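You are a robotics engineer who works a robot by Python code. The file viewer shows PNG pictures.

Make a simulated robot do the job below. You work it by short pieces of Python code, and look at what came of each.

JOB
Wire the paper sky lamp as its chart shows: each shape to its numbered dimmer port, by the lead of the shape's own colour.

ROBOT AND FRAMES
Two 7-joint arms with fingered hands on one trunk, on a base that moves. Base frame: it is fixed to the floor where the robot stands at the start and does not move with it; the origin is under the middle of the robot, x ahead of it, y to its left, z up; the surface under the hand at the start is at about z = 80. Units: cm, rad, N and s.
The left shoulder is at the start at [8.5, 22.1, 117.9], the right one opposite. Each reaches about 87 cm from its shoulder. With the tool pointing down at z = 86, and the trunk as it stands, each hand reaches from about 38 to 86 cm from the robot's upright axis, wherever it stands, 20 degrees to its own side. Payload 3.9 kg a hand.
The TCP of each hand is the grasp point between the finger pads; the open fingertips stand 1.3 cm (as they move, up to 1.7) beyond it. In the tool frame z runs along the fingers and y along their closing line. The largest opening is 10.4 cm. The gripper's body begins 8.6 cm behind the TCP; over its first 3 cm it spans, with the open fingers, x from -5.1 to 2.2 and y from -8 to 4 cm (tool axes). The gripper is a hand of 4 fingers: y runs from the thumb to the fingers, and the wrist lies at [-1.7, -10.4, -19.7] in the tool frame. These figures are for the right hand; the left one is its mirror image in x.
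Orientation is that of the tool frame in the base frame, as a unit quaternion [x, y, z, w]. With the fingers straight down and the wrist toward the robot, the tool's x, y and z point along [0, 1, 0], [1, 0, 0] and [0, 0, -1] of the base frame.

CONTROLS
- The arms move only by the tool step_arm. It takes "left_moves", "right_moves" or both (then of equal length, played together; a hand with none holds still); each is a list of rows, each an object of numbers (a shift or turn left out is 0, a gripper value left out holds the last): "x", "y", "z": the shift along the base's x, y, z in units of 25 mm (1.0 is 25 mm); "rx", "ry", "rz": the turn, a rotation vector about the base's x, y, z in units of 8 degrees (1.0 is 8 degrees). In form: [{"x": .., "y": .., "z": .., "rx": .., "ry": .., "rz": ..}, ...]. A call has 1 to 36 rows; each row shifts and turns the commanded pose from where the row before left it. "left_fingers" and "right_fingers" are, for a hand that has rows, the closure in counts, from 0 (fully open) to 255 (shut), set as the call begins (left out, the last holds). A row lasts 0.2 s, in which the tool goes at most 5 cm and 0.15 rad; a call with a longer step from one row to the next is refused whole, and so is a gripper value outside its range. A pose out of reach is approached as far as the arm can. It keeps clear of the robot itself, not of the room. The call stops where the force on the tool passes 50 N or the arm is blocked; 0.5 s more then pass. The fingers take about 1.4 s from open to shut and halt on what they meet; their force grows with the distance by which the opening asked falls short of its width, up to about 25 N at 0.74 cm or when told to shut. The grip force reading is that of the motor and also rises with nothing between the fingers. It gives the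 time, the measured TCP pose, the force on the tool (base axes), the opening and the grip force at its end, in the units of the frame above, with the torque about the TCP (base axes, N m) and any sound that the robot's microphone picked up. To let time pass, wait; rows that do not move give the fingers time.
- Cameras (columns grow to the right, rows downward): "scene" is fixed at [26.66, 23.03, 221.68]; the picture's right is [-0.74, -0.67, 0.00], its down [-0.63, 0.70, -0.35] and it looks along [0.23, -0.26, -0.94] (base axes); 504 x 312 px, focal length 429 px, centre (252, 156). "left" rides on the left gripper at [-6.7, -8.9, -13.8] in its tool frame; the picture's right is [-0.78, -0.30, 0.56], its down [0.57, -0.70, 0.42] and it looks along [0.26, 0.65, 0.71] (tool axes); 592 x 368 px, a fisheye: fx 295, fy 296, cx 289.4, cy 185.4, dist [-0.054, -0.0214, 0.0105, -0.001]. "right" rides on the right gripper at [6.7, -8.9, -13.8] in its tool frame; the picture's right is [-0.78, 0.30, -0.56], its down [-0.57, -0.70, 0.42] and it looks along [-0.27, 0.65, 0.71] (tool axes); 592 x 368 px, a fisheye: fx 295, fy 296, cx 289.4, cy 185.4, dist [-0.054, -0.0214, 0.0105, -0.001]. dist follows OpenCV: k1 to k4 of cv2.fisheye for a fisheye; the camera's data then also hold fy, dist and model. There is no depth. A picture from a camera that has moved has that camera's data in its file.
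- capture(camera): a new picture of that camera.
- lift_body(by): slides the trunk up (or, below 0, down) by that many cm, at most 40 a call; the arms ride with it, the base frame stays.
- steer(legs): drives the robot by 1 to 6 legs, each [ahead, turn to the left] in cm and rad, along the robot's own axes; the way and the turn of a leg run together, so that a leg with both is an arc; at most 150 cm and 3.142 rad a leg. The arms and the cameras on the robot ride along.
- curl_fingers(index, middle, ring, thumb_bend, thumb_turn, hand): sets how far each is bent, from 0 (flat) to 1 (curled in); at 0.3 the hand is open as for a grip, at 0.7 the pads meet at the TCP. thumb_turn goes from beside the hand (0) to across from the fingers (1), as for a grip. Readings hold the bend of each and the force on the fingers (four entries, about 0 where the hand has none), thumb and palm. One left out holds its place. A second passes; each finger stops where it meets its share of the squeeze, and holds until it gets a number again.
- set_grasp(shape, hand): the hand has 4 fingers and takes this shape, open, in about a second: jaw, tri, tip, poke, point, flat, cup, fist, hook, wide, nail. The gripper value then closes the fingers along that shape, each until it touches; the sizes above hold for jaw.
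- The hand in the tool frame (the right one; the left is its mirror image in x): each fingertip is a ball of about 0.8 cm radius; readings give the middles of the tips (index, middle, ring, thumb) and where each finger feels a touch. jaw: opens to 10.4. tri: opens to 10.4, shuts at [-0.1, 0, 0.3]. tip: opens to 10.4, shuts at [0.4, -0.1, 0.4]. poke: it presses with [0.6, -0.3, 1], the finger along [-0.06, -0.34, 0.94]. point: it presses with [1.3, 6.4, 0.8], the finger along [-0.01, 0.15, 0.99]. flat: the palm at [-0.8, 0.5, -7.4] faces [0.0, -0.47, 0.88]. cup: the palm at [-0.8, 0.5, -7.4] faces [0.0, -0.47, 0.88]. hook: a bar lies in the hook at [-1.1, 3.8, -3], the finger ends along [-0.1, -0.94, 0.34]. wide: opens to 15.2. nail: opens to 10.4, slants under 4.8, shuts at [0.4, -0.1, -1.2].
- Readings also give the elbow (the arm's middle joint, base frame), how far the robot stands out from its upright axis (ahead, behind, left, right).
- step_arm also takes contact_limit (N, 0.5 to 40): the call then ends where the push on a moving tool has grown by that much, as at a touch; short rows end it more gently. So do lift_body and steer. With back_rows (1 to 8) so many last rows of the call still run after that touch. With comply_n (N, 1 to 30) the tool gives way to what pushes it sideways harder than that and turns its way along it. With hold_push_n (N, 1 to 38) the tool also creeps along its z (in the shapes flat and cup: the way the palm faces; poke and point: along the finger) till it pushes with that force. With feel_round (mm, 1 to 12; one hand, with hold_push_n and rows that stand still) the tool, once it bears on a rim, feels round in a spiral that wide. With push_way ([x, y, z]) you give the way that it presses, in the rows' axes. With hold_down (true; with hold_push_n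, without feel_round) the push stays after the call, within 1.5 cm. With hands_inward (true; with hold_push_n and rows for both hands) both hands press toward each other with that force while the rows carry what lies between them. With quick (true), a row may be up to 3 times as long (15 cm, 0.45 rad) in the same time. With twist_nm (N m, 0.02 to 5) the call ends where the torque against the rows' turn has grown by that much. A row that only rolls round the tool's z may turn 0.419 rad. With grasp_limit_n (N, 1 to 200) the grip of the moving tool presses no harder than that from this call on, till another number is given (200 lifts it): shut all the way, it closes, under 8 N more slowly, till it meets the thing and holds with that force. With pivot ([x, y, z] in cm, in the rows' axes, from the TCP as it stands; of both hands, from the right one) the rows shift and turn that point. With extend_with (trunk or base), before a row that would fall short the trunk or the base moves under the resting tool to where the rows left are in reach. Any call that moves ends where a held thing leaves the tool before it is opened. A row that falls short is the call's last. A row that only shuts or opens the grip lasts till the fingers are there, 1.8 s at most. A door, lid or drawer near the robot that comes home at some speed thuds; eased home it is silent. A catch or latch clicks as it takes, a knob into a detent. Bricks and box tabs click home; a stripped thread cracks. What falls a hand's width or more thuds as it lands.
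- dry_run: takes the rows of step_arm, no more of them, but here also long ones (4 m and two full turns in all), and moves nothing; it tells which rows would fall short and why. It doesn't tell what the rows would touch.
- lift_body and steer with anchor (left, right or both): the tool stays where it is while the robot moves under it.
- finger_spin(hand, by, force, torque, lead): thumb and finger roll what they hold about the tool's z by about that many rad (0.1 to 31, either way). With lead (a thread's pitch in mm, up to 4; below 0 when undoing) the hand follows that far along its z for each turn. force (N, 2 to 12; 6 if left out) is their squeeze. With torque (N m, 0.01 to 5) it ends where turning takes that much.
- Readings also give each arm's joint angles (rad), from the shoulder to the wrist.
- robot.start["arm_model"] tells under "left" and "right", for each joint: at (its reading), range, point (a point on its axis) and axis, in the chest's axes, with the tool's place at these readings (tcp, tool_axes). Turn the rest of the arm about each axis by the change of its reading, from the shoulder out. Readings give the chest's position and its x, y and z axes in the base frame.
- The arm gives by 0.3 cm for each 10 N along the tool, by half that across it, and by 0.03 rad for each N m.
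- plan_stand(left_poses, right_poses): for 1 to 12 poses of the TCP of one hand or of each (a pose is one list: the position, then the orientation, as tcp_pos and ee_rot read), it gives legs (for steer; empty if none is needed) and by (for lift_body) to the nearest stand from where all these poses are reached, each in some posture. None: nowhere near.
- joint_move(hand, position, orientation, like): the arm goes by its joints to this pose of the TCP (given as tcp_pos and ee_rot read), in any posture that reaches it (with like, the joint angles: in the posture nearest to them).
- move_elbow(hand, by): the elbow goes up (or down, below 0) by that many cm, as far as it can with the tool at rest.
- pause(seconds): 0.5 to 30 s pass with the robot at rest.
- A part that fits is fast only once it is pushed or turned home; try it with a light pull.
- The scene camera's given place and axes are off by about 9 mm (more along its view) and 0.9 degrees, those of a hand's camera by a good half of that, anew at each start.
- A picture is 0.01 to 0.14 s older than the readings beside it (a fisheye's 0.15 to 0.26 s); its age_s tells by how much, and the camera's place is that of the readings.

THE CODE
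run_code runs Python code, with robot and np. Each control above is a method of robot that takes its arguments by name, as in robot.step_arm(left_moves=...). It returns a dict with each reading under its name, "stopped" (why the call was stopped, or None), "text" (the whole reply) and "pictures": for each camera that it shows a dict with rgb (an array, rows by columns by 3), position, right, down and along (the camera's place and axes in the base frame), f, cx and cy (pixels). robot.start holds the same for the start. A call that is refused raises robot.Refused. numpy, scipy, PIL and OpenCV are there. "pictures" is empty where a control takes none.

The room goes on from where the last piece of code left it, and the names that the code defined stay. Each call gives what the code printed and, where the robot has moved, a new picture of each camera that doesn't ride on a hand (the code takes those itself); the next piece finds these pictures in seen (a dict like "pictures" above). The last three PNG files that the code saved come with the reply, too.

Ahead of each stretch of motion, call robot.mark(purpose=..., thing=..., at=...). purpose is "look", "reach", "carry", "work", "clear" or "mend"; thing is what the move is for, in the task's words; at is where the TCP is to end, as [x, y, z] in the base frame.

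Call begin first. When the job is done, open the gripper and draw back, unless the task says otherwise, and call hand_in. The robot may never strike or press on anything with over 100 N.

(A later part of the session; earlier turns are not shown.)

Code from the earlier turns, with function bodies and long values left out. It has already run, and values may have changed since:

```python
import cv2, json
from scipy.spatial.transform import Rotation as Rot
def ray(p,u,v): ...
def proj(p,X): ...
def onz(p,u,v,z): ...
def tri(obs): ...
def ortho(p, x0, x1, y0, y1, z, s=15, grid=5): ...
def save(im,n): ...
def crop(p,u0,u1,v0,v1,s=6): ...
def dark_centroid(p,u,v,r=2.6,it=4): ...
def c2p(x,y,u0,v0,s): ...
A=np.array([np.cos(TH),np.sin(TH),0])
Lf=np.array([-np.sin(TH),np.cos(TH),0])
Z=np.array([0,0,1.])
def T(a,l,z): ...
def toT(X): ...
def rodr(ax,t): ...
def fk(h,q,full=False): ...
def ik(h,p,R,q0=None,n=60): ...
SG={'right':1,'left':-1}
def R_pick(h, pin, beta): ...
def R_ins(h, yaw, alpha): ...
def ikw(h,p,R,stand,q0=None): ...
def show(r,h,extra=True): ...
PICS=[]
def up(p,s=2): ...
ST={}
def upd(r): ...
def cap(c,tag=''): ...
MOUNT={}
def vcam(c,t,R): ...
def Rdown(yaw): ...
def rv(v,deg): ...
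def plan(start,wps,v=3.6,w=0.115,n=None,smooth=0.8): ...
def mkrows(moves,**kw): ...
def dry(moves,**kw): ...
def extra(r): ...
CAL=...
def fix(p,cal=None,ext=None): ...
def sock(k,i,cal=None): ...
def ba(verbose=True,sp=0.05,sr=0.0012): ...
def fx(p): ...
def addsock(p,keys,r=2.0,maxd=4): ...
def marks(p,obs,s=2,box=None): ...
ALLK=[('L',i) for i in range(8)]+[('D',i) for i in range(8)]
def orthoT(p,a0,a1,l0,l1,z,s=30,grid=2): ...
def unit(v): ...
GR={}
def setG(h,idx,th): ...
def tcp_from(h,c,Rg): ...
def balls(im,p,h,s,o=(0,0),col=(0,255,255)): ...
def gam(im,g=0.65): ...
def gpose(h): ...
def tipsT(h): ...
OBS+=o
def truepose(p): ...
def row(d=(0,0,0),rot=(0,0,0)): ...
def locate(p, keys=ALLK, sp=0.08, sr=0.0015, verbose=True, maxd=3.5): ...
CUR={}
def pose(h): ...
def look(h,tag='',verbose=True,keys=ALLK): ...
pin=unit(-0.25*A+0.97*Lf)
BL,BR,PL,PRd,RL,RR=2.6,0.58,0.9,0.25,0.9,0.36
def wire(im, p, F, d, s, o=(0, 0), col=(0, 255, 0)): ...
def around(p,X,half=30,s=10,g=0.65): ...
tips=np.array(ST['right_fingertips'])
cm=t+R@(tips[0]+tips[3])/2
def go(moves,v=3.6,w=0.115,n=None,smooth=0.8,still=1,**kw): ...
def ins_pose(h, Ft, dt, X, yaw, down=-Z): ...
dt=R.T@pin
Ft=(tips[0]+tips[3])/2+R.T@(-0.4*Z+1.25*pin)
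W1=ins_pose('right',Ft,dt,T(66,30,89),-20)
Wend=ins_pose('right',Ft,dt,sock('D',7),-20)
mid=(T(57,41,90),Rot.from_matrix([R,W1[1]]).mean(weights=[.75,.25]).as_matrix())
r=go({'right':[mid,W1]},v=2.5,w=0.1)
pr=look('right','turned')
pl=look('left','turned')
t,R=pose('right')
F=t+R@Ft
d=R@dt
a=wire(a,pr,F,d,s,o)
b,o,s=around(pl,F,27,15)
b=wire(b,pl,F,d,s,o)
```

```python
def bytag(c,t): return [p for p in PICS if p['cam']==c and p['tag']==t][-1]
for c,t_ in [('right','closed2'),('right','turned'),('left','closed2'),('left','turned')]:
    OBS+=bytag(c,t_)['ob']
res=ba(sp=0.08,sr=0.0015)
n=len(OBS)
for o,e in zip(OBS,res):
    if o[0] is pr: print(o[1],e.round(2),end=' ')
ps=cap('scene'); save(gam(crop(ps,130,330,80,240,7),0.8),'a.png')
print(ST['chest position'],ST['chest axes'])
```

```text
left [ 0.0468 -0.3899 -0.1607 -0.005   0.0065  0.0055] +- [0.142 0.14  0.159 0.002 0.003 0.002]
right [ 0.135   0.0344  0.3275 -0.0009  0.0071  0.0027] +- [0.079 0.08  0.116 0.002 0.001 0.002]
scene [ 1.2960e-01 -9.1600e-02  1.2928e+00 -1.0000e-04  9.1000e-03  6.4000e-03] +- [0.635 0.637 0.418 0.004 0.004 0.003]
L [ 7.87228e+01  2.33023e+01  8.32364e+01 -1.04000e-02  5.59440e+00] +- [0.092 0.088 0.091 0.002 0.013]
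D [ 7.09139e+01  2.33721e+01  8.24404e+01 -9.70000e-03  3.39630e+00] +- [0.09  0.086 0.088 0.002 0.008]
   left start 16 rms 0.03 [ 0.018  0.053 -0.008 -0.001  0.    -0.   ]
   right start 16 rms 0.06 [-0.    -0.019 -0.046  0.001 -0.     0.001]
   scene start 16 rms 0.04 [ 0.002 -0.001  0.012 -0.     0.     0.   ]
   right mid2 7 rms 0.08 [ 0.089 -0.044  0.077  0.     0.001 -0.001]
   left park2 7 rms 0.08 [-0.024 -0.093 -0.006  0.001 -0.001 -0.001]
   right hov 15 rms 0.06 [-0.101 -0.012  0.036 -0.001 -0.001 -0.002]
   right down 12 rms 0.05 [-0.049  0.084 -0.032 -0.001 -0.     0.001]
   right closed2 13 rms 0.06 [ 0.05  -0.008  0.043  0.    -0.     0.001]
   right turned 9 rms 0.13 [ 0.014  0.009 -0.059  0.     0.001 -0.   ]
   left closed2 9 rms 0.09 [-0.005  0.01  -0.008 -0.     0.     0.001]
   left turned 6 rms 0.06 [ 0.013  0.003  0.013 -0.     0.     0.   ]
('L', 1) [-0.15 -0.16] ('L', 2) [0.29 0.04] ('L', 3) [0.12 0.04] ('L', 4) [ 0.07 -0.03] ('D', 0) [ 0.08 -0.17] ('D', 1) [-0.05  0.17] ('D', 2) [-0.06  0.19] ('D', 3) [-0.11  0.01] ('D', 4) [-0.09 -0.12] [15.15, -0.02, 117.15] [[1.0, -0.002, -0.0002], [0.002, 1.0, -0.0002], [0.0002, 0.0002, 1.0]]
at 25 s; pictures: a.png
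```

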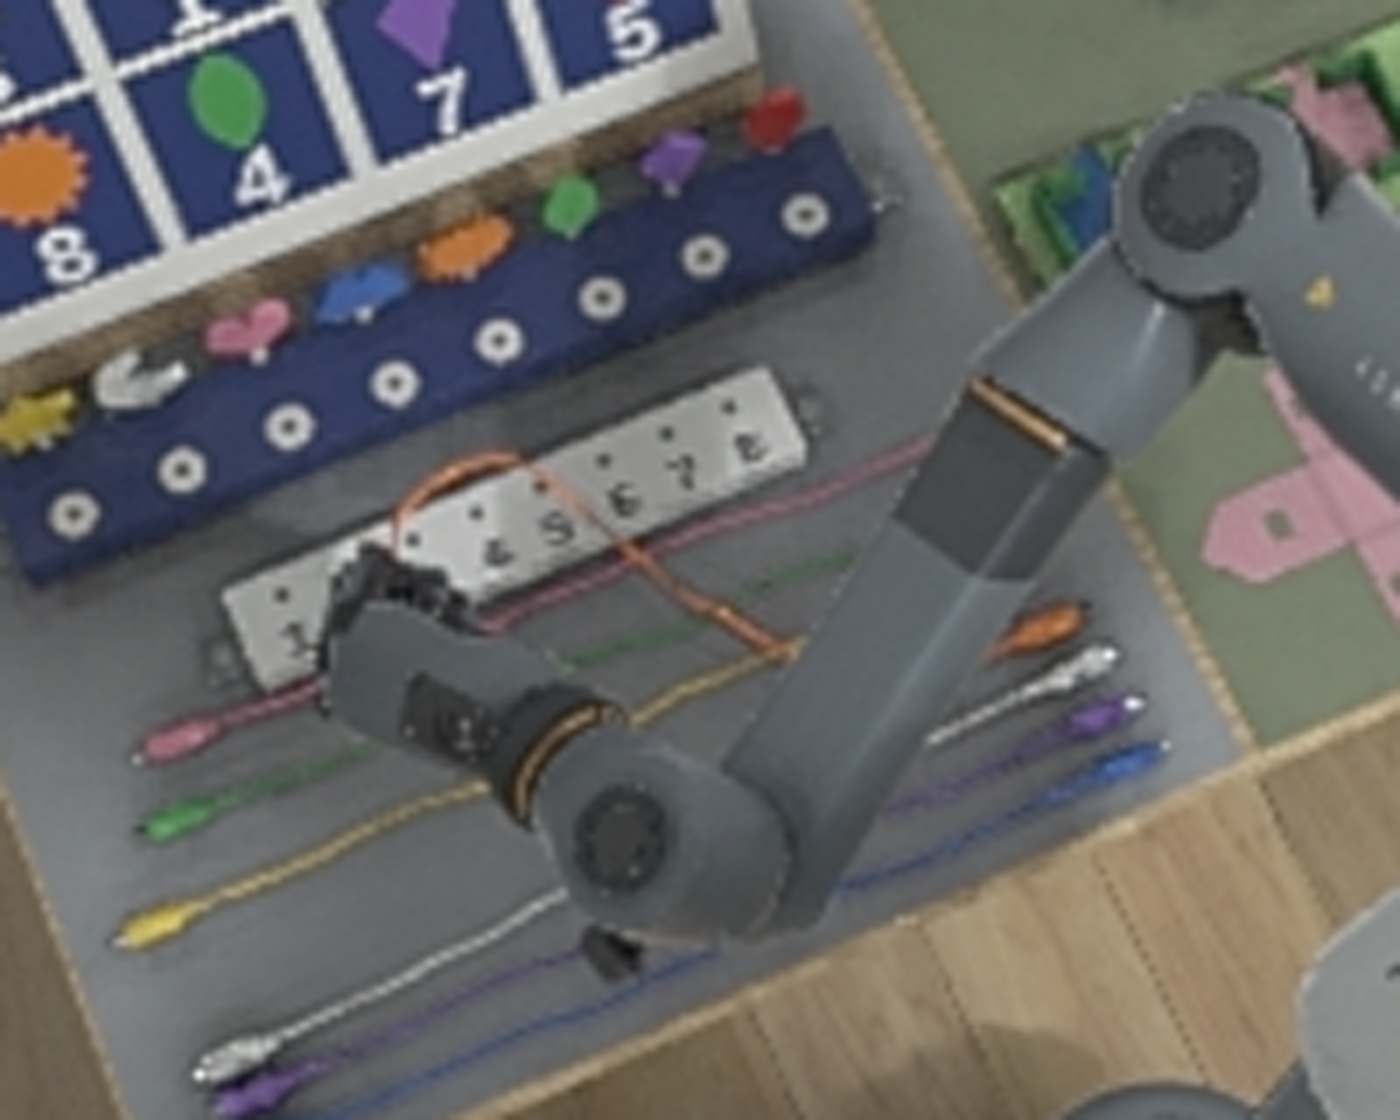

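```python
from scipy.optimize import minimize
COL={'orange':(200,105,40),'purple':(110,70,160),'pink':(205,105,135),'red':(190,35,35),'green':(55,140,55),'yellow':(205,175,45),'blue':(45,85,170),'white':(220,220,215)}
def alpha(p,col):
    im=p['rgb'].astype(np.float32)
    if col=='white':
        g=im.mean(2); return np.clip(g/160.,0,1).astype(np.float32)
    c=np.array(COL[col],np.float32); cc=(c-c.mean())/c.mean(); n=np.linalg.norm(cc); cc/=n
    ch=(im-im.mean(2,keepdims=True)); par=ch@cc; per=np.linalg.norm(ch-par[...,None]*cc,axis=2)
    a=(par-1.0*per)/(0.5*im.mean(2)+40)/n
    return np.clip(a,0,0.9).astype(np.float32)
def edges(q,F,d):
    # silhouette samples of the body: positions, outward normals (px), kind
    v=unit(F-1.3*d-q['position']); e1=unit(np.cross(d,v)); e2=np.cross(d,e1); X=[];N=[]
    if e2@v<0: e2=-e2
    for t in np.linspace(0.15,BL-0.15,14):
        for sg in (1,-1): X.append(F-t*d+sg*BR*e1); N.append(sg*e1)
    for end,sg in ((F,1),(F-BL*d,-1)):
        k=-1 if (d@v)*sg>0 else 1
        for an in np.radians([-62,-50,-38,38,50,62] ):
            X.append(end+BR*(np.sin(an)*e1+k*np.cos(an)*e2*(1 if sg>0 else 0.9))); N.append(sg*d*1.0+0.0*e1)
    X=np.array(X); N=np.array(N); uv=proj(q,X); n=proj(q,X+0.05*N)-uv; n/=np.linalg.norm(n,axis=1)[:,None]
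    return uv,n
def samp(a,uv): return cv2.remap(a,uv[None,:,0].astype(np.float32),uv[None,:,1].astype(np.float32),cv2.INTER_CUBIC)[0]
def fitplug(h,views,col,Ft,dt,sF=(0.25,0.25,0.25),sd=0.12,verbose=True):
    # views: list of (picture, tool pose of the holder)
    data=[]
    for p,(t,R) in views:
        a=cv2.resize(alpha(p,col),None,fx=4,fy=4,interpolation=cv2.INTER_CUBIC); data.append((fx(p),t,R,a))
    dt=unit(dt); b1=unit(np.cross(dt,[0,1,0])); b2=np.cross(dt,b1)
    def un(x): 
        d=unit(dt+x[3]*b1+x[4]*b2); return Ft-1.3*dt+x[:3]+1.3*d,d
    def cost(x,w):
        F,d=un(x); s=0
        for q,t,R,a in data:
            uv,n=edges(q,t+R@F,R@d)
            e=samp(a,(uv-w*n)*4+1.5)-samp(a,(uv+w*n)*4+1.5); s-=np.sum(np.clip(e,-0.1,None))
        return s*2+0.5*np.sum((x[:3]/sF)**2)+0.5*np.sum((x[3:]/sd)**2)
    x=np.zeros(5)
    for w in (3.0,1.6,0.9):
        x=minimize(cost,x,args=(w,),method='Nelder-Mead',options=dict(initial_simplex=np.vstack([x,x+np.diag([.06,.06,.06,.03,.03])*w]),xatol=2e-3,fatol=1e-3,maxfev=800)).x
    F,d=un(x)
    if verbose: print('fit',x.round(3),'Ft',F.round(2),'dt',d.round(3),'cost %.1f'%cost(x,0.9))
    return F,d
def panel(views,Ft,dt,name='a.png'):
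    ims=[]
    for p,(t,R) in views:
        F=t+R@Ft; d=R@dt; own=np.linalg.norm(p['position']-F)<22
        a,o,s=around(p,F-0.7*d,*((40,8) if own else (20,16))); ims.append(wire(a,p,F,d,s,o))
    rows_=[np.concatenate(ims[i:i+2]+[np.zeros_like(ims[0])]*(2-len(ims[i:i+2])),1) for i in range(0,len(ims),2)]
    save(np.concatenate(rows_,0),name)
for t_ in ('lift','turned'):
    for c in ('left','right'): locate(bytag(c,t_),sp=0.25 if (t_=='lift' and c=='right') else 0.08)
V=[(bytag(c,t_),truepose(bytag('right',t_))) for t_ in ('lift','turned') for c in ('right','left')]
F1,d1=fitplug('right',V[:2],'orange',Ft,dt); F2,d2=fitplug('right',V[2:],'orange',F1,d1,sF=(.1,.1,.1),sd=0.05)
panel(V,F2,d2)
print('tips',ST['right_fingertips'],'centre',(F2-1.3*d2).round(2))
```

```text
located left ['L0', 'L1', 'D0', 'D1', 'D2', 'D3', 'D4', 'D5', 'D6'] max 0.19 [-0.004 -0.005  0.003 -0.001  0.     0.001]
located right ['L0', 'L1', 'L2', 'L3', 'L4', 'L5', 'L6', 'D0', 'D1', 'D2', 'D3', 'D4', 'D5', 'D6'] max 0.14 [ 0.156  0.319  0.379  0.001 -0.001 -0.001]
located left ['L0', 'L1', 'D0', 'D1', 'D2', 'D3'] max 0.13 [ 0.013 -0.005  0.022 -0.     0.     0.001]
located right ['L1', 'L2', 'L3', 'L4', 'D0', 'D1', 'D2', 'D3', 'D4'] max 0.27 [ 0.002  0.012 -0.07   0.     0.001 -0.   ]
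fit [-0.212 -0.154  0.192 -0.252  0.12 ] Ft [ 0.96 -0.6   1.32] dt [ 0.865 -0.339  0.37 ] cost -29.3
fit [ 0.031  0.034 -0.073  0.037  0.051] Ft [ 0.95 -0.62  1.28] dt [ 0.833 -0.386  0.396] cost -16.4
tips [[0.67, 0.85, 0.44], [-1.13, -0.29, -5.17], [-3.0, -0.59, -5.93], [-0.05, -1.03, 0.28]] centre [-0.14 -0.12  0.77]
at 25 s; pictures: a.png
```

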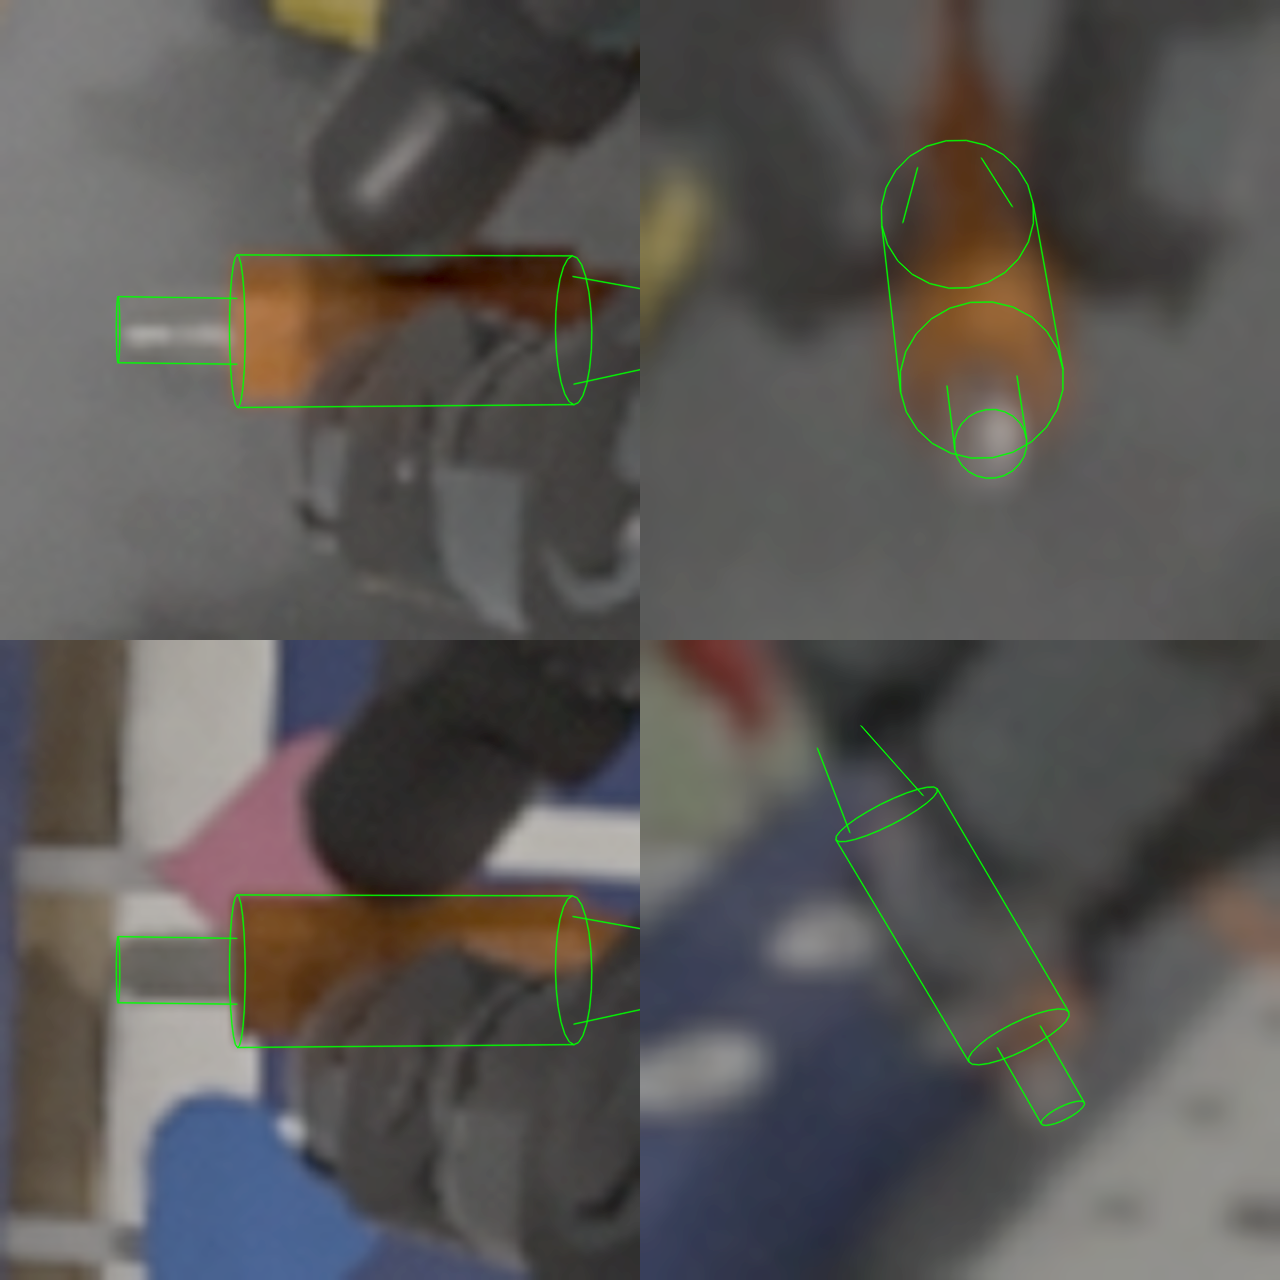

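```python
Ft,dt=F2,d2
def steep(h,Ft,dt,zc=-0.4):
    # virtual plug axis: turned about the closing line so the camera stays zc over the plug's middle
    e=unit(np.array(ST[h+'_fingertips'][0])-np.array(ST[h+'_fingertips'][3])); e=unit(e-dt*(e@dt)); c=Ft-1.3*dt
    best=None
    for an in np.arange(0,30,0.5):
        for sg in (1,-1):
            dv=rv(e,sg*an)@dt
            if -(MOUNT[h][0]-c)@dv>=zc: return dv,sg*an
dv,an=steep('right',Ft,dt); print(dv,an)
def pin_pose(h,Ft,dt,dv,X,yaw):
    # tool pose with the pin tip at X and dv vertical
    return ins_pose(h,Ft+PL*dt,dv,X,yaw)
X8=sock('D',7)
H=pin_pose('right',Ft,dt,dv,X8+1.0*Z,-15); print('cam',toT(vcam('right',*H)['position']),'plug dir',toT(H[1]@dt))
H2=pin_pose('right',Ft,dt,dv,X8+T(-1.5,2,5),-15)
dry({'right':[H2,H]})
r=go({'right':[H2,H]},v=2.2,w=0.1,still=2)
print(r.get('right_touch'))
pr=look('right','h8'); pl=look('left','h8')
V=[(pr,pose('right')),(pl,pose('right'))]
t,R=pose('right'); print('pin tip rel',toT(t+R@(Ft+PL*dt)-X8).round(2))
panel(V,Ft,dt); save(up(pl),'b.png'); save(up(pr),'c.png')
```

```text
[ 0.7512273  -0.36680158  0.54873869] -10.0
cam [52.96728686  8.91879457 85.23956246] plug dir [-0.16849199  0.04200165 -0.98480775]
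every row is in reach
right fingertips at the last pose, as now bent (base frame): [[70.2, -16.3, 85.6], [65.8, -15.8, 89.6], [65.4, -16.8, 91.3], [69.0, -18.0, 85.5]]
right rows 14 err [ 0.15  0.08 -0.11] rot 0.008 w 0.58 ff [2.2, 0.1, 0.0, 0.0, 1.9, 0.0] F [-1.0, 0.4, -0.6]
[[0.37, 0.41, 0.5], None, None, [0.03, -0.43, 0.46]]
located right ['D3', 'D4'] max 0.40 [ 0.049 -0.092 -0.096  0.001  0.    -0.   ]
located left ['L0', 'L1', 'D0', 'D1', 'D2', 'D3', 'D4'] max 0.12 [ 0.005 -0.019  0.006 -0.     0.     0.001]
pin tip rel [0.03 0.01 0.99]
at 28 s; pictures: scene, a.png, b.png, c.png
```

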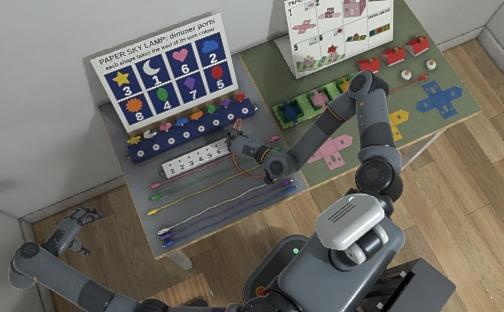

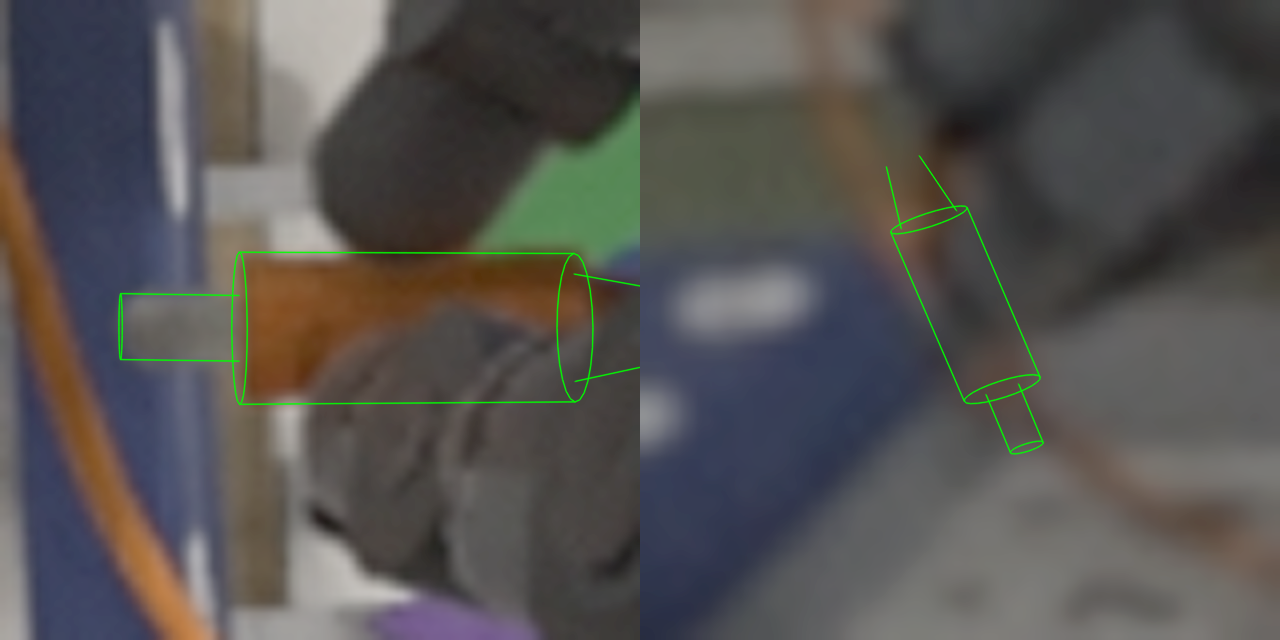

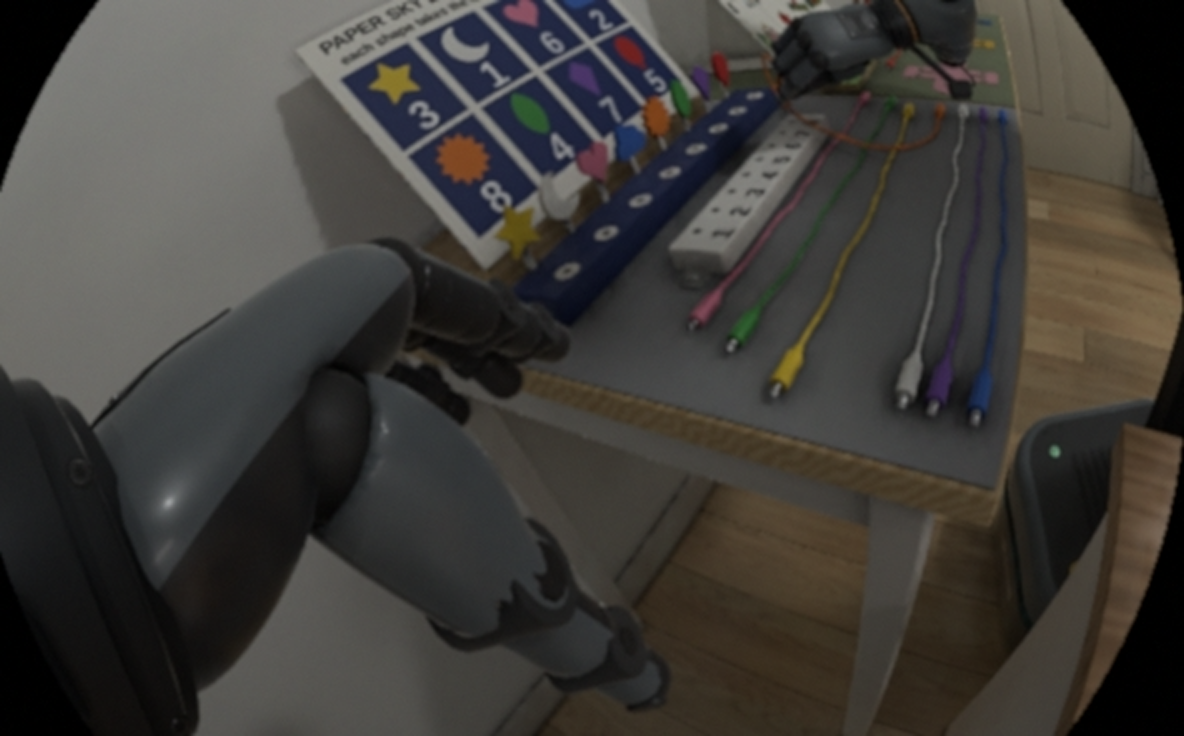

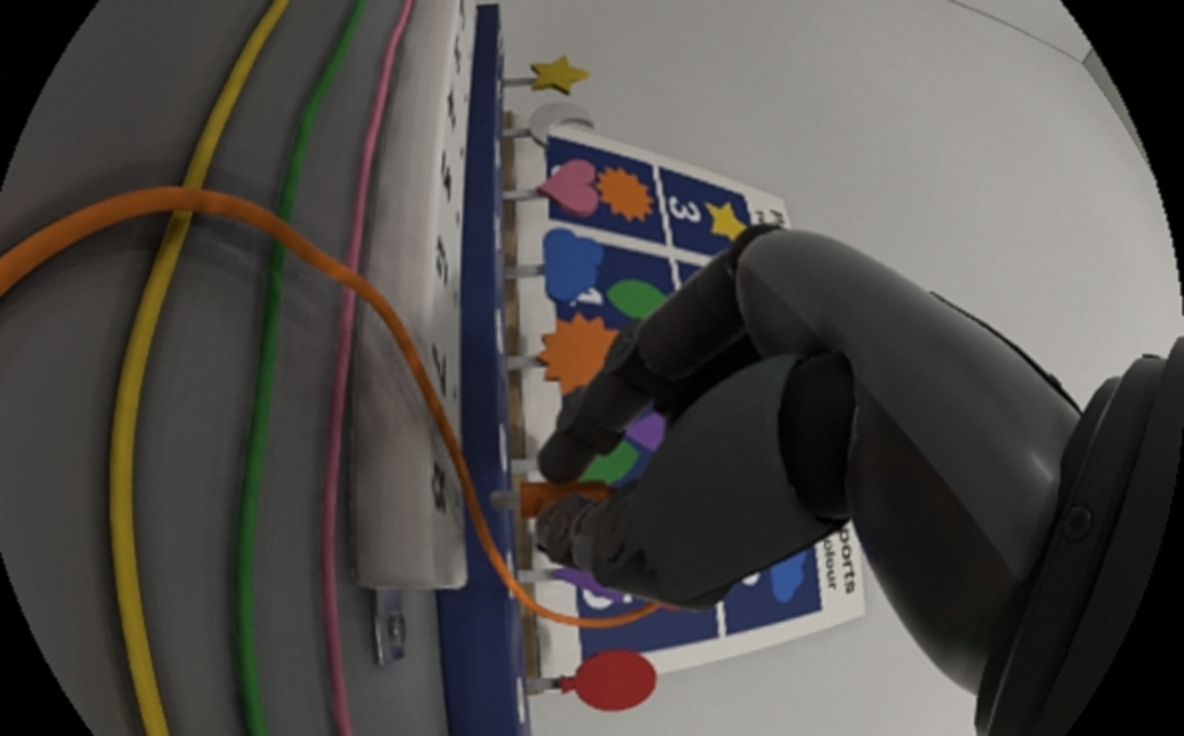

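```python
ps=cap('scene'); 
def dots(im,p,Xs,s,o,col=(0,255,0)):
    for X in Xs:
        u=(proj(fx(p),X)-o+.5)*s-.5; cv2.circle(im,(int(round(u[0])),int(round(u[1]))),2,col,-1)
    return im
SK=[sock(*k) for k in ALLK]
save(dots(gam(crop(ps,200,300,105,200,11),0.8).copy(),ps,SK,11,(200,105)),'a.png')
save(dots(gam(crop(pl,360,450,15,85,13),0.7).copy(),pl,SK,13,(360,15)),'b.png')
save(dots(gam(crop(pr,170,340,130,330,5),0.7).copy(),pr,SK,5,(170,130)),'c.png')
```

```text
at 28 s; pictures: a.png, b.png, c.png
```

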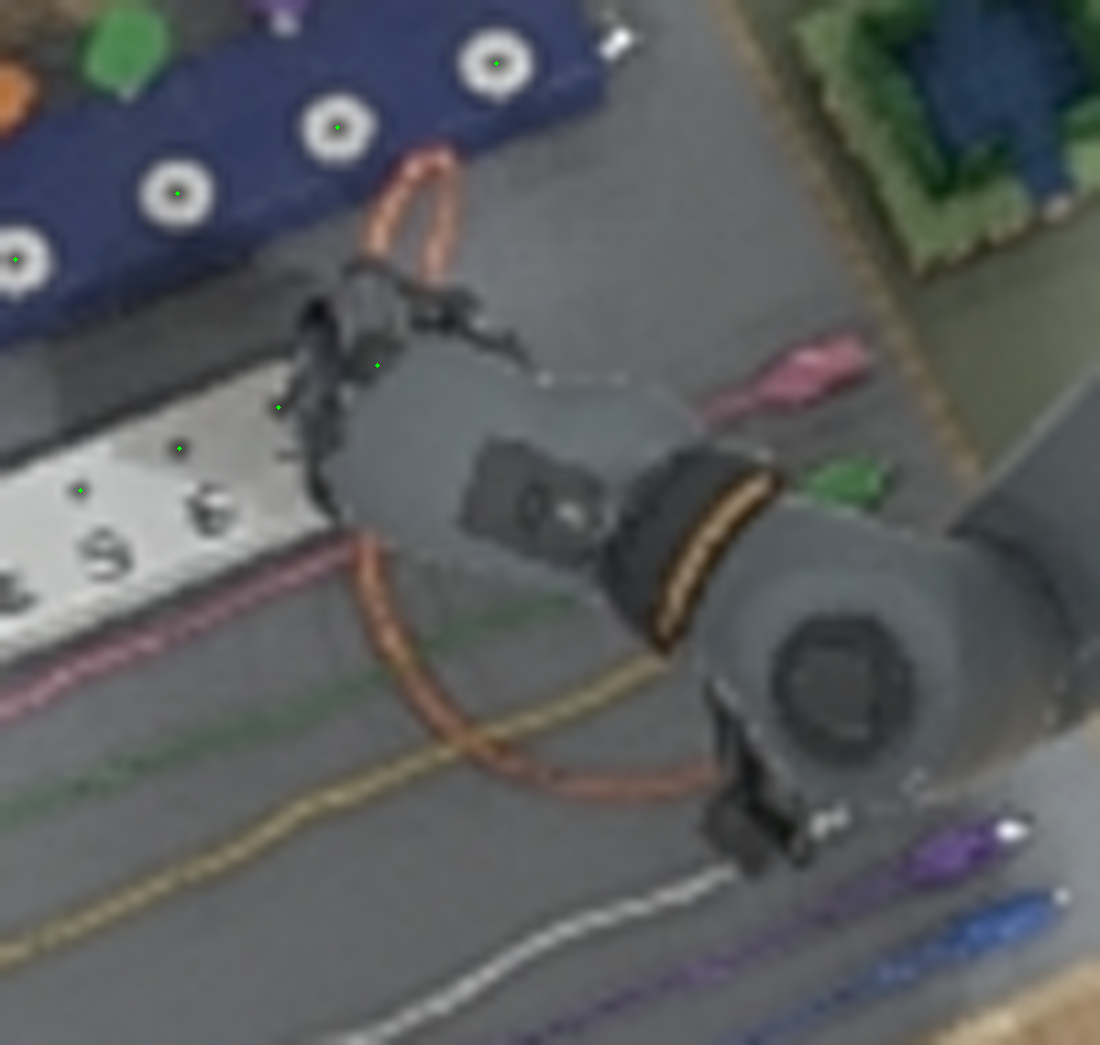

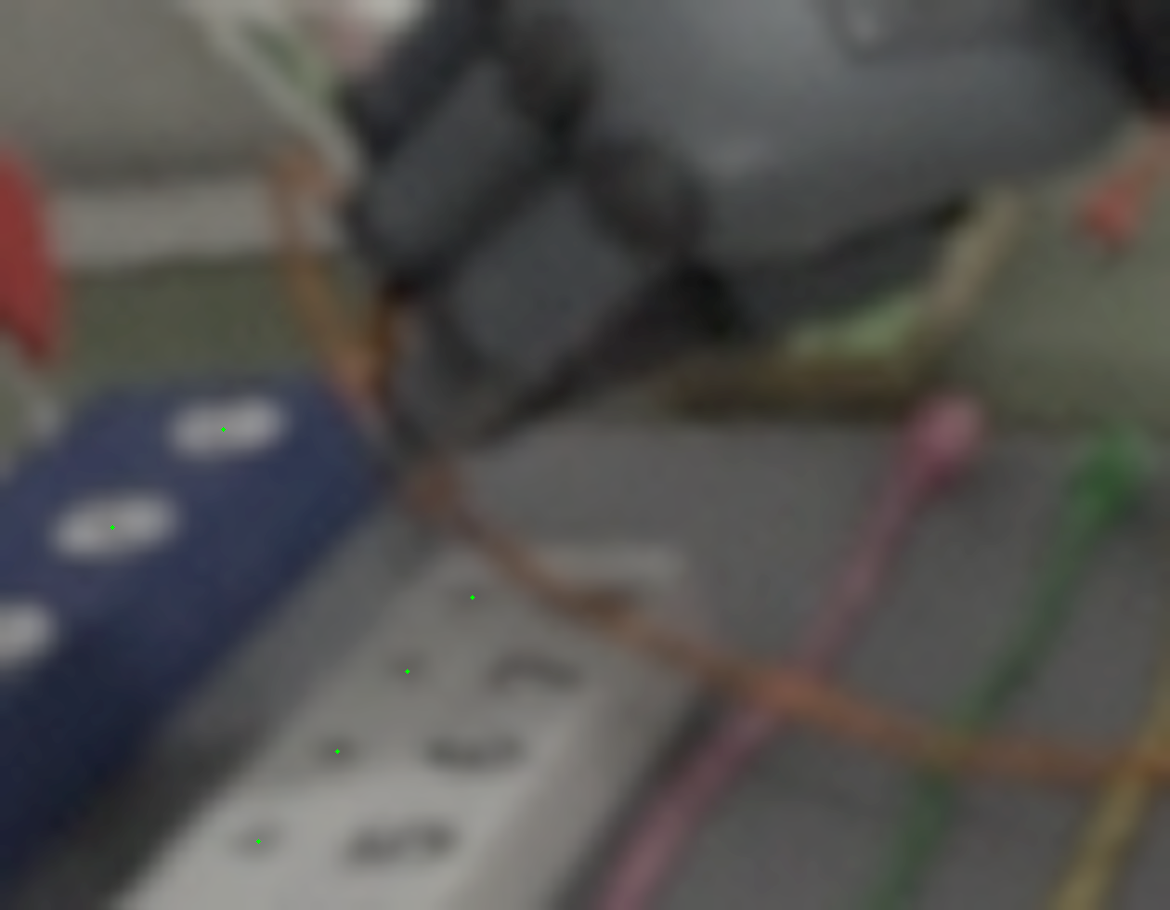

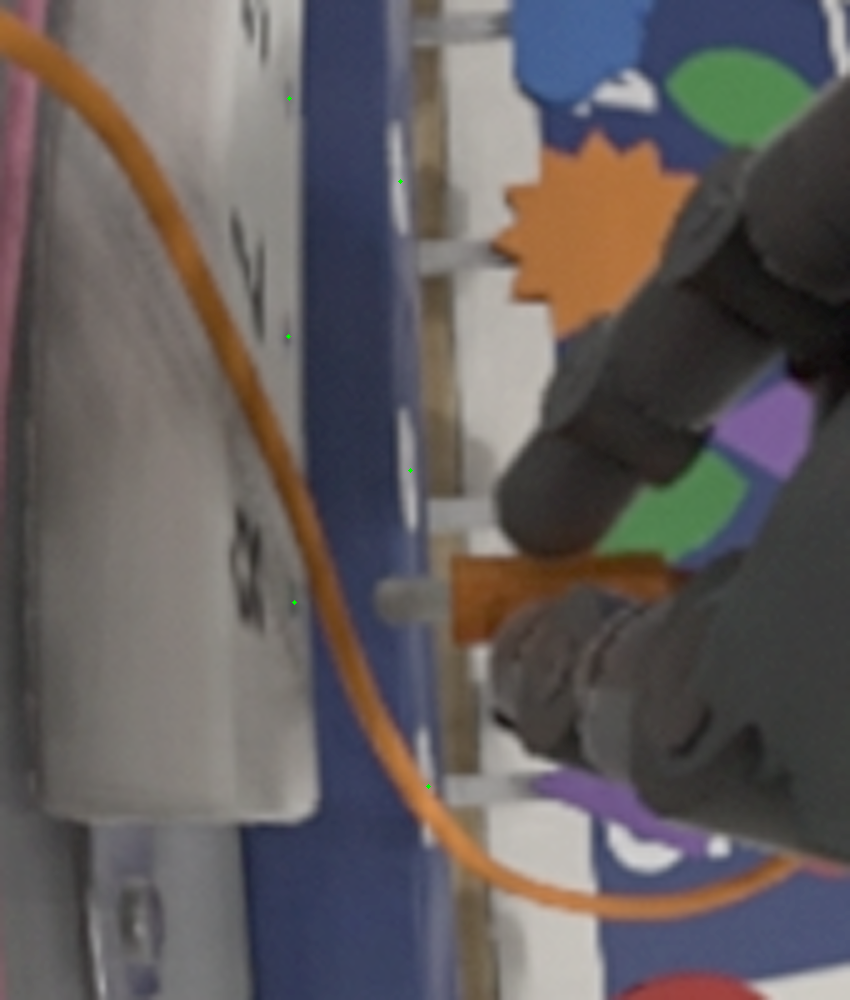

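```python
robot.mark(purpose='work',thing='plug of the orange lead into dimmer port 8',at=(Wend[0]).round(1).tolist())
rows=[row(T(-0.04,0,-0.35)),row(T(-0.04,0,-0.35)),row(T(0,0,-0.2))]+[row(T(-0.02,0,-0.13))]*4+[row()]*2
r=upd(robot.step_arm(right_moves=rows,contact_limit=1.5))
show(r,'right'); print(extra(r)); print(r.get('right_touch'),r.get('right_mean force'))
pr=look('right','in8'); pl=look('left','in8')
V=[(pr,pose('right')),(pl,pose('right'))]
t,R=pose('right'); print('pin tip rel',toT(t+R@(Ft+PL*dt)-X8).round(2))
panel(V,Ft,dt); save(dots(gam(crop(pr,210,330,200,300,8),0.7).copy(),pr,SK,8,(210,200)),'c.png')
```

```text
t 29.9 stopped stopped in row 7 (right hand): the force on the tool changed by as much as was asked; the commanded pose now lies on the row's line, as far along as the tool got
right tcp [ 69.34 -17.05  84.87] T [70.45 11.65 84.87] F [0.1, -0.4, 0.9] M [-0.02, 0.0, -0.01] w 0.58 gf 3.2
 bend [0.7, 0.97, 0.99, 0.67, 1.0] ff [2.1, 0.1, 0.0, 0.0, 1.9, 0.0] tips [[0.7, 0.8, 0.4], [-1.13, -0.29, -5.17], [-3.0, -0.59, -5.93], [-0.11, -1.13, 0.18]] 
 q [1.051, 1.131, -1.93, 2.053, -0.63, -1.279, 1.396] elb [42.04, -43.9, 112.76]
["right joints allow a turn about the tool's z of: [2.793, -3.665]", "stopped in row 7 (right hand): the force on the tool changed by as much as was asked; the commanded pose now lies on the row's line, as far along as the tool got"]
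[[0.43, 0.39, 0.56], None, None, [0.1, -0.4, 0.6]] None
located right ['L1'] max 0.06 [-0.313  0.486  0.039 -0.002 -0.001 -0.001]
located left ['L0', 'L1', 'D0', 'D1', 'D2', 'D3', 'D4'] max 0.15 [ 0.006  0.     0.032 -0.001  0.     0.001]
pin tip rel [ 0.07 -0.27 -0.35]
at 30 s; pictures: scene, a.png, c.png
```

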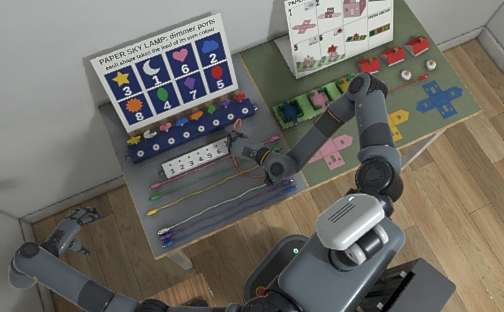

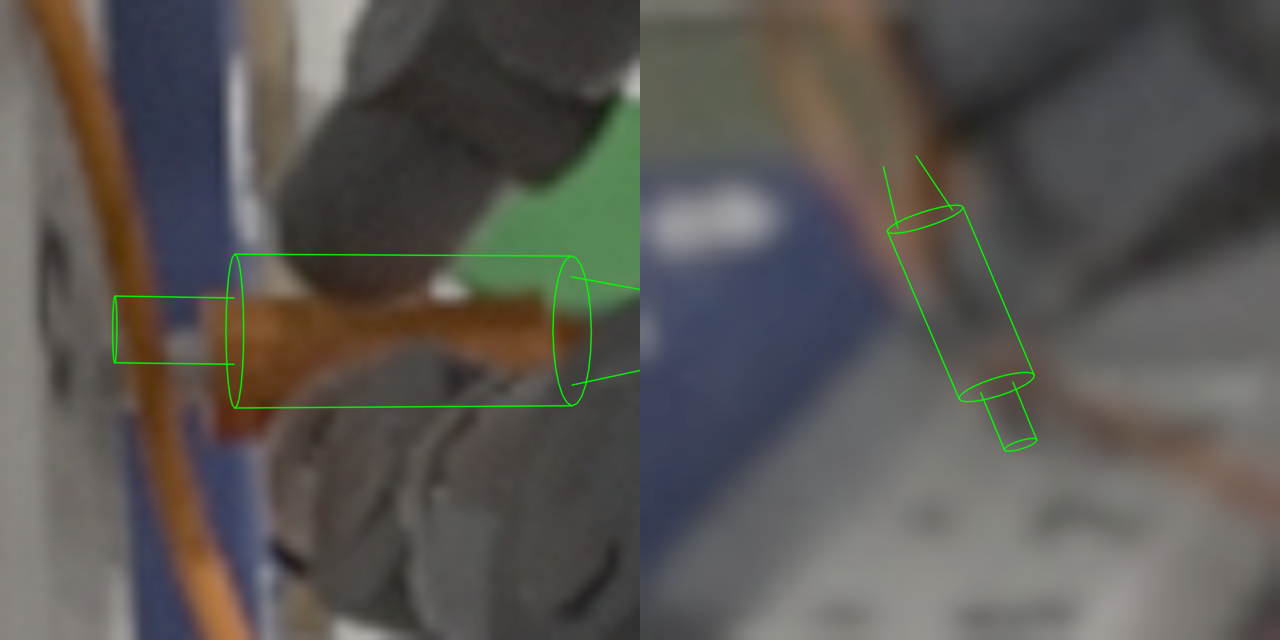

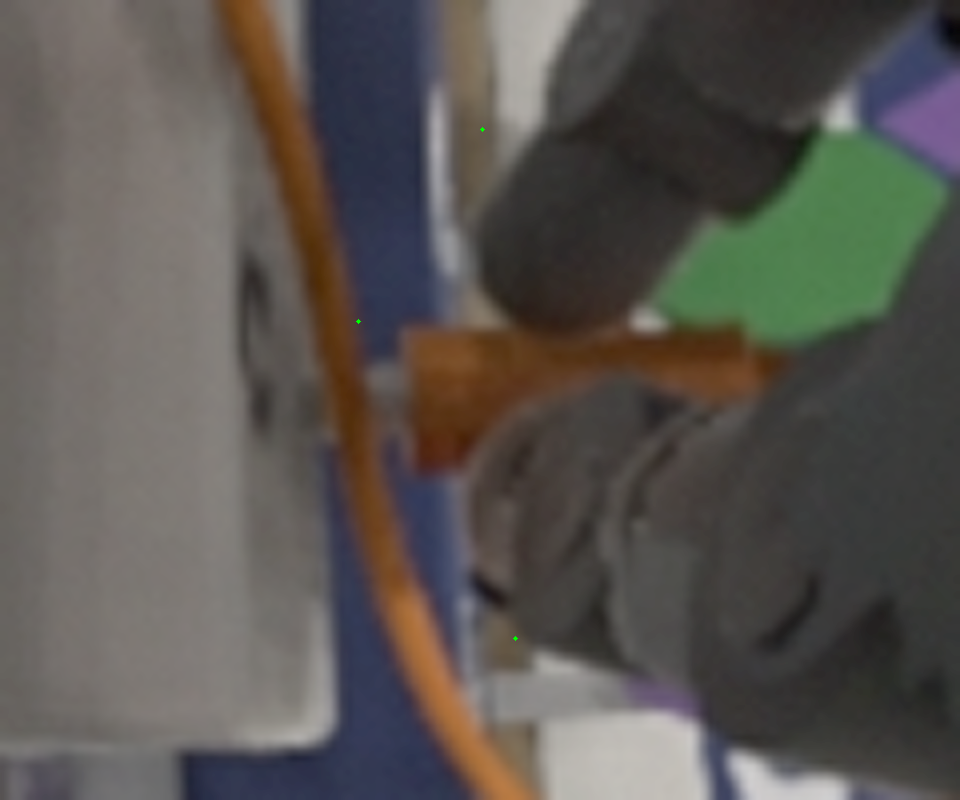

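```python
def look(h,tag='',verbose=True,keys=None):
    p=cap(h,tag)
    keys=[k for k in (keys or ALLK) if (p['position'][2]-sock(*k)[2])/np.linalg.norm(p['position']-sock(*k))>0.2]
    ob=locate(p,keys,verbose=verbose)
    if len(ob)<3: p['ext']=np.zeros(6); p['ob']=ob=[]
    t,R=truepose(p); t0,R0_=np.array(ST[h+'_tcp_pos'],float),Rot.from_quat(ST[h+'_ee_rot']).as_matrix()
    wv=0.85 if len(ob)>=4 else (0.7 if len(ob)>=2 else 0.5)
    p['est']=(wv*t+(1-wv)*t0,Rot.from_matrix([R,R0_]).mean(weights=[wv,1-wv]).as_matrix()); CUR[h]=(ST['time_s'],p['est'])
    if not ob:  # make the picture's camera agree with the blended pose
        d=CAL[h]; Rm=MOUNT[h][1]@Rot.from_rotvec(d[3:]).as_matrix(); tm=MOUNT[h][0]+MOUNT[h][1]@d[:3]
        te,Re=p['est']; Rc=np.c_[p['right'],p['down'],p['along']]; U,_,Vt=np.linalg.svd(Rc); Rc=U@Vt
        p['ext']=np.r_[Rc.T@(te+Re@tm-p['position']),Rot.from_matrix(Rc.T@Re@Rm).as_rotvec()]-d
    return p
def status(h,X,tag,name='a.png',other=True):
    p=look(h,tag,verbose=False); t,R=pose(h)
    print('pin tip rel',toT(t+R@(Ft+PL*dt)-X).round(2),'pinch rel',toT(t+R@(Ft-1.1*dt)-X).round(2),'cam z %.2f'%p['position'][2])
    u0=200 if h=='right' else 250
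    save(dots(gam(crop(p,u0,u0+130,200,300,8),0.7).copy(),p,SK,8,(u0,200)),name); return p
pr=status('right',X8,'in8')
r=upd(robot.step_arm(right_moves=[row(T(-0.09,0.02,0))]*3+[row()]*3,hold_push_n=2.5,push_way=[0,0,-1]))
show(r,'right'); print(extra(r)); print(r.get('right_touch'),r.get('right_mean force'))
pr=status('right',X8,'in8b','b.png')
```

```text
pin tip rel [-0.04 -0.04 -0.17] pinch rel [ 0.31 -0.13  1.8 ] cam z 84.11
t 31.2 stopped None
right tcp [ 69.11 -16.83  84.54] T [70.15 11.76 84.54] F [0.3, 0.1, 1.1] M [0.01, 0.03, 0.0] w 0.58 gf 3.2
 bend [0.7, 0.97, 0.99, 0.67, 1.0] ff [1.8, 0.0, 0.1, 0.0, 1.8, 0.0] tips [[0.7, 0.8, 0.4], [-1.13, -0.29, -5.17], [-3.0, -0.59, -5.93], [-0.11, -1.13, 0.18]] 
 q [1.045, 1.124, -1.93, 2.051, -0.634, -1.288, 1.395] elb [41.99, -43.91, 112.38]
["right joints allow a turn about the tool's z of: [2.793, -3.665]"]
[[0.42, 0.38, 0.55], None, None, [0.01, -0.39, 0.49]] [-0.54, 0.11, 1.8]
pin tip rel [-0.34  0.03 -0.4 ] pinch rel [ 0.01 -0.05  1.57] cam z 83.97
at 31 s; pictures: scene, a.png, b.png
```

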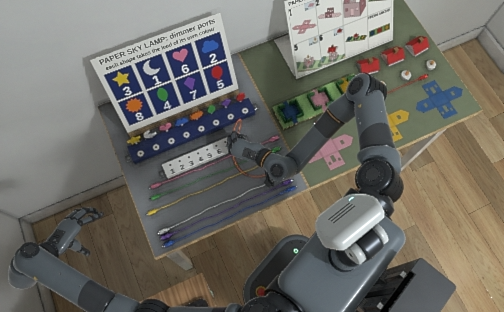

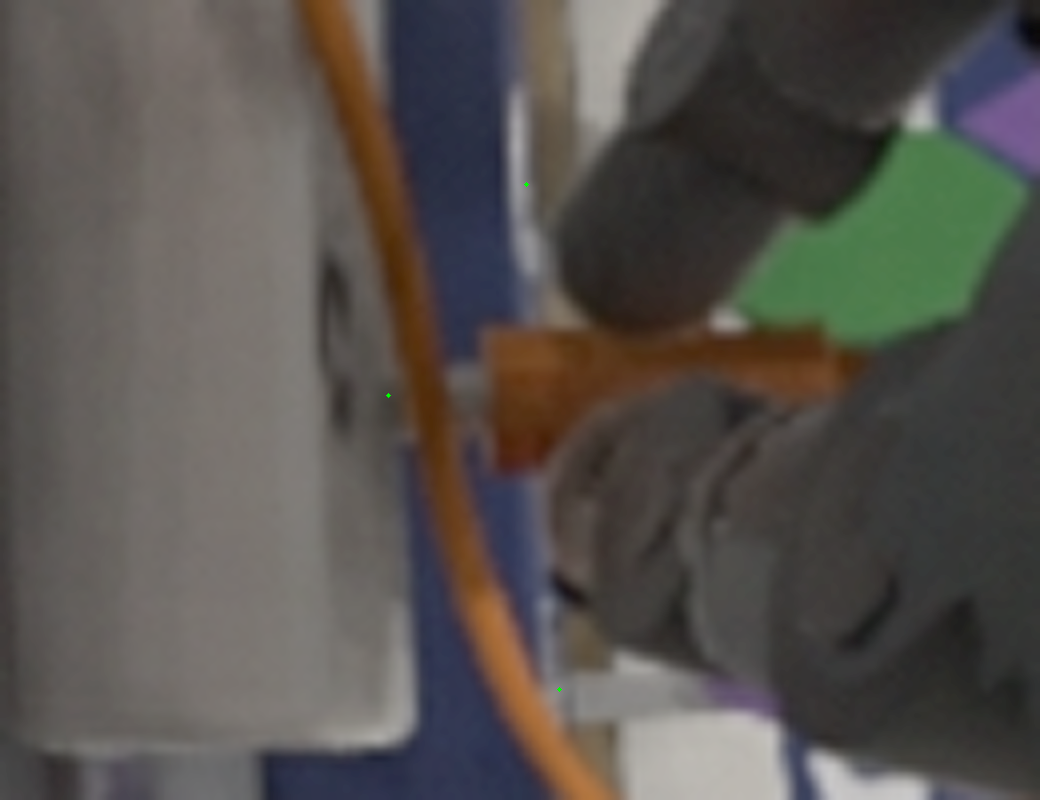

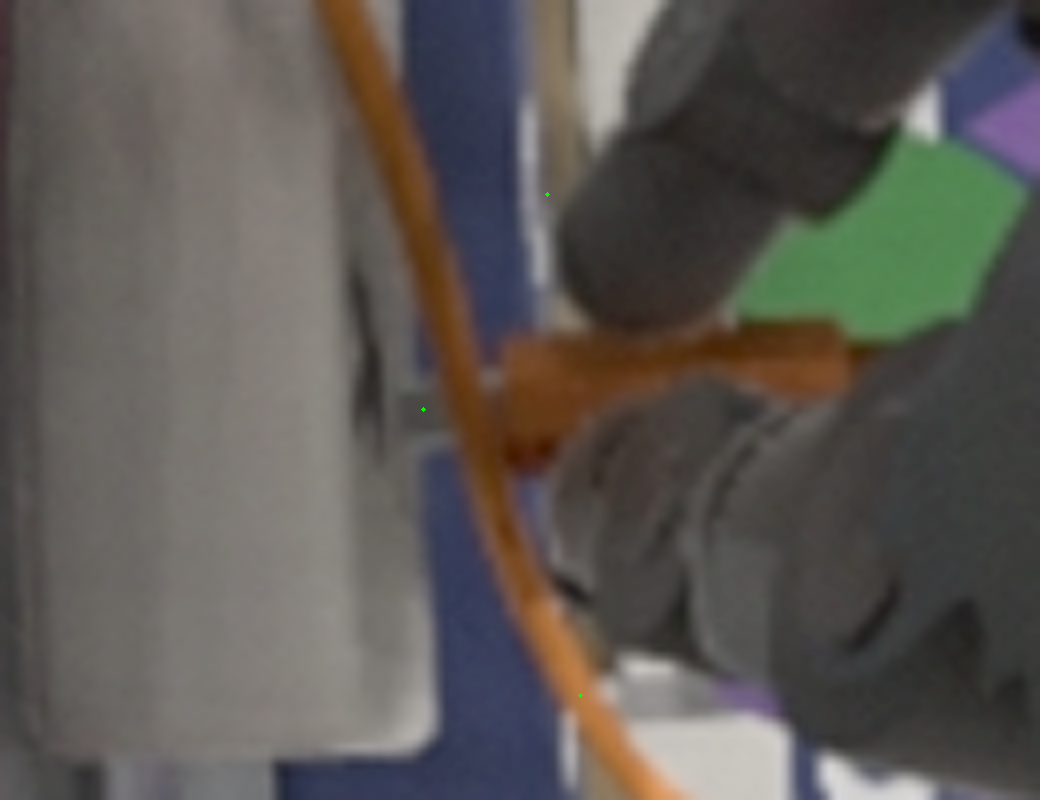

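```python
r=upd(robot.step_arm(right_moves=[row()]*4,right_fingers=255,grasp_limit_n=8))
show(r,'right'); print(extra(r)); print(r.get('right_touch'),r.get('right_mean force'))
pr=status('right',X8,'sq8','b.png')
```

```text
t 32.1 stopped None
right tcp [ 69.11 -16.83  84.52] T [70.15 11.76 84.52] F [-0.8, 1.1, 2.2] M [-0.03, 0.02, -0.02] w 0.66 gf 3.8
 bend [0.7, 0.97, 1.0, 0.67, 1.0] ff [2.1, 0.0, 0.1, 0.0, 2.1, 0.0] tips [[0.7, 0.8, 0.4], [-1.13, -0.29, -5.17], [-3.02, -0.57, -6.05], [0.04, -1.0, 0.23]] 
 q [1.045, 1.124, -1.93, 2.051, -0.634, -1.286, 1.396] elb [42.03, -43.97, 112.22]
["right joints allow a turn about the tool's z of: [2.793, -3.665]"]
[[0.33, 0.39, 0.62], None, None, [0.13, -0.39, 0.57]] [-0.17, 0.35, 1.87]
pin tip rel [-0.34  0.04 -0.42] pinch rel [ 0.01 -0.05  1.54] cam z 83.96
at 32 s; pictures: scene, b.png
```

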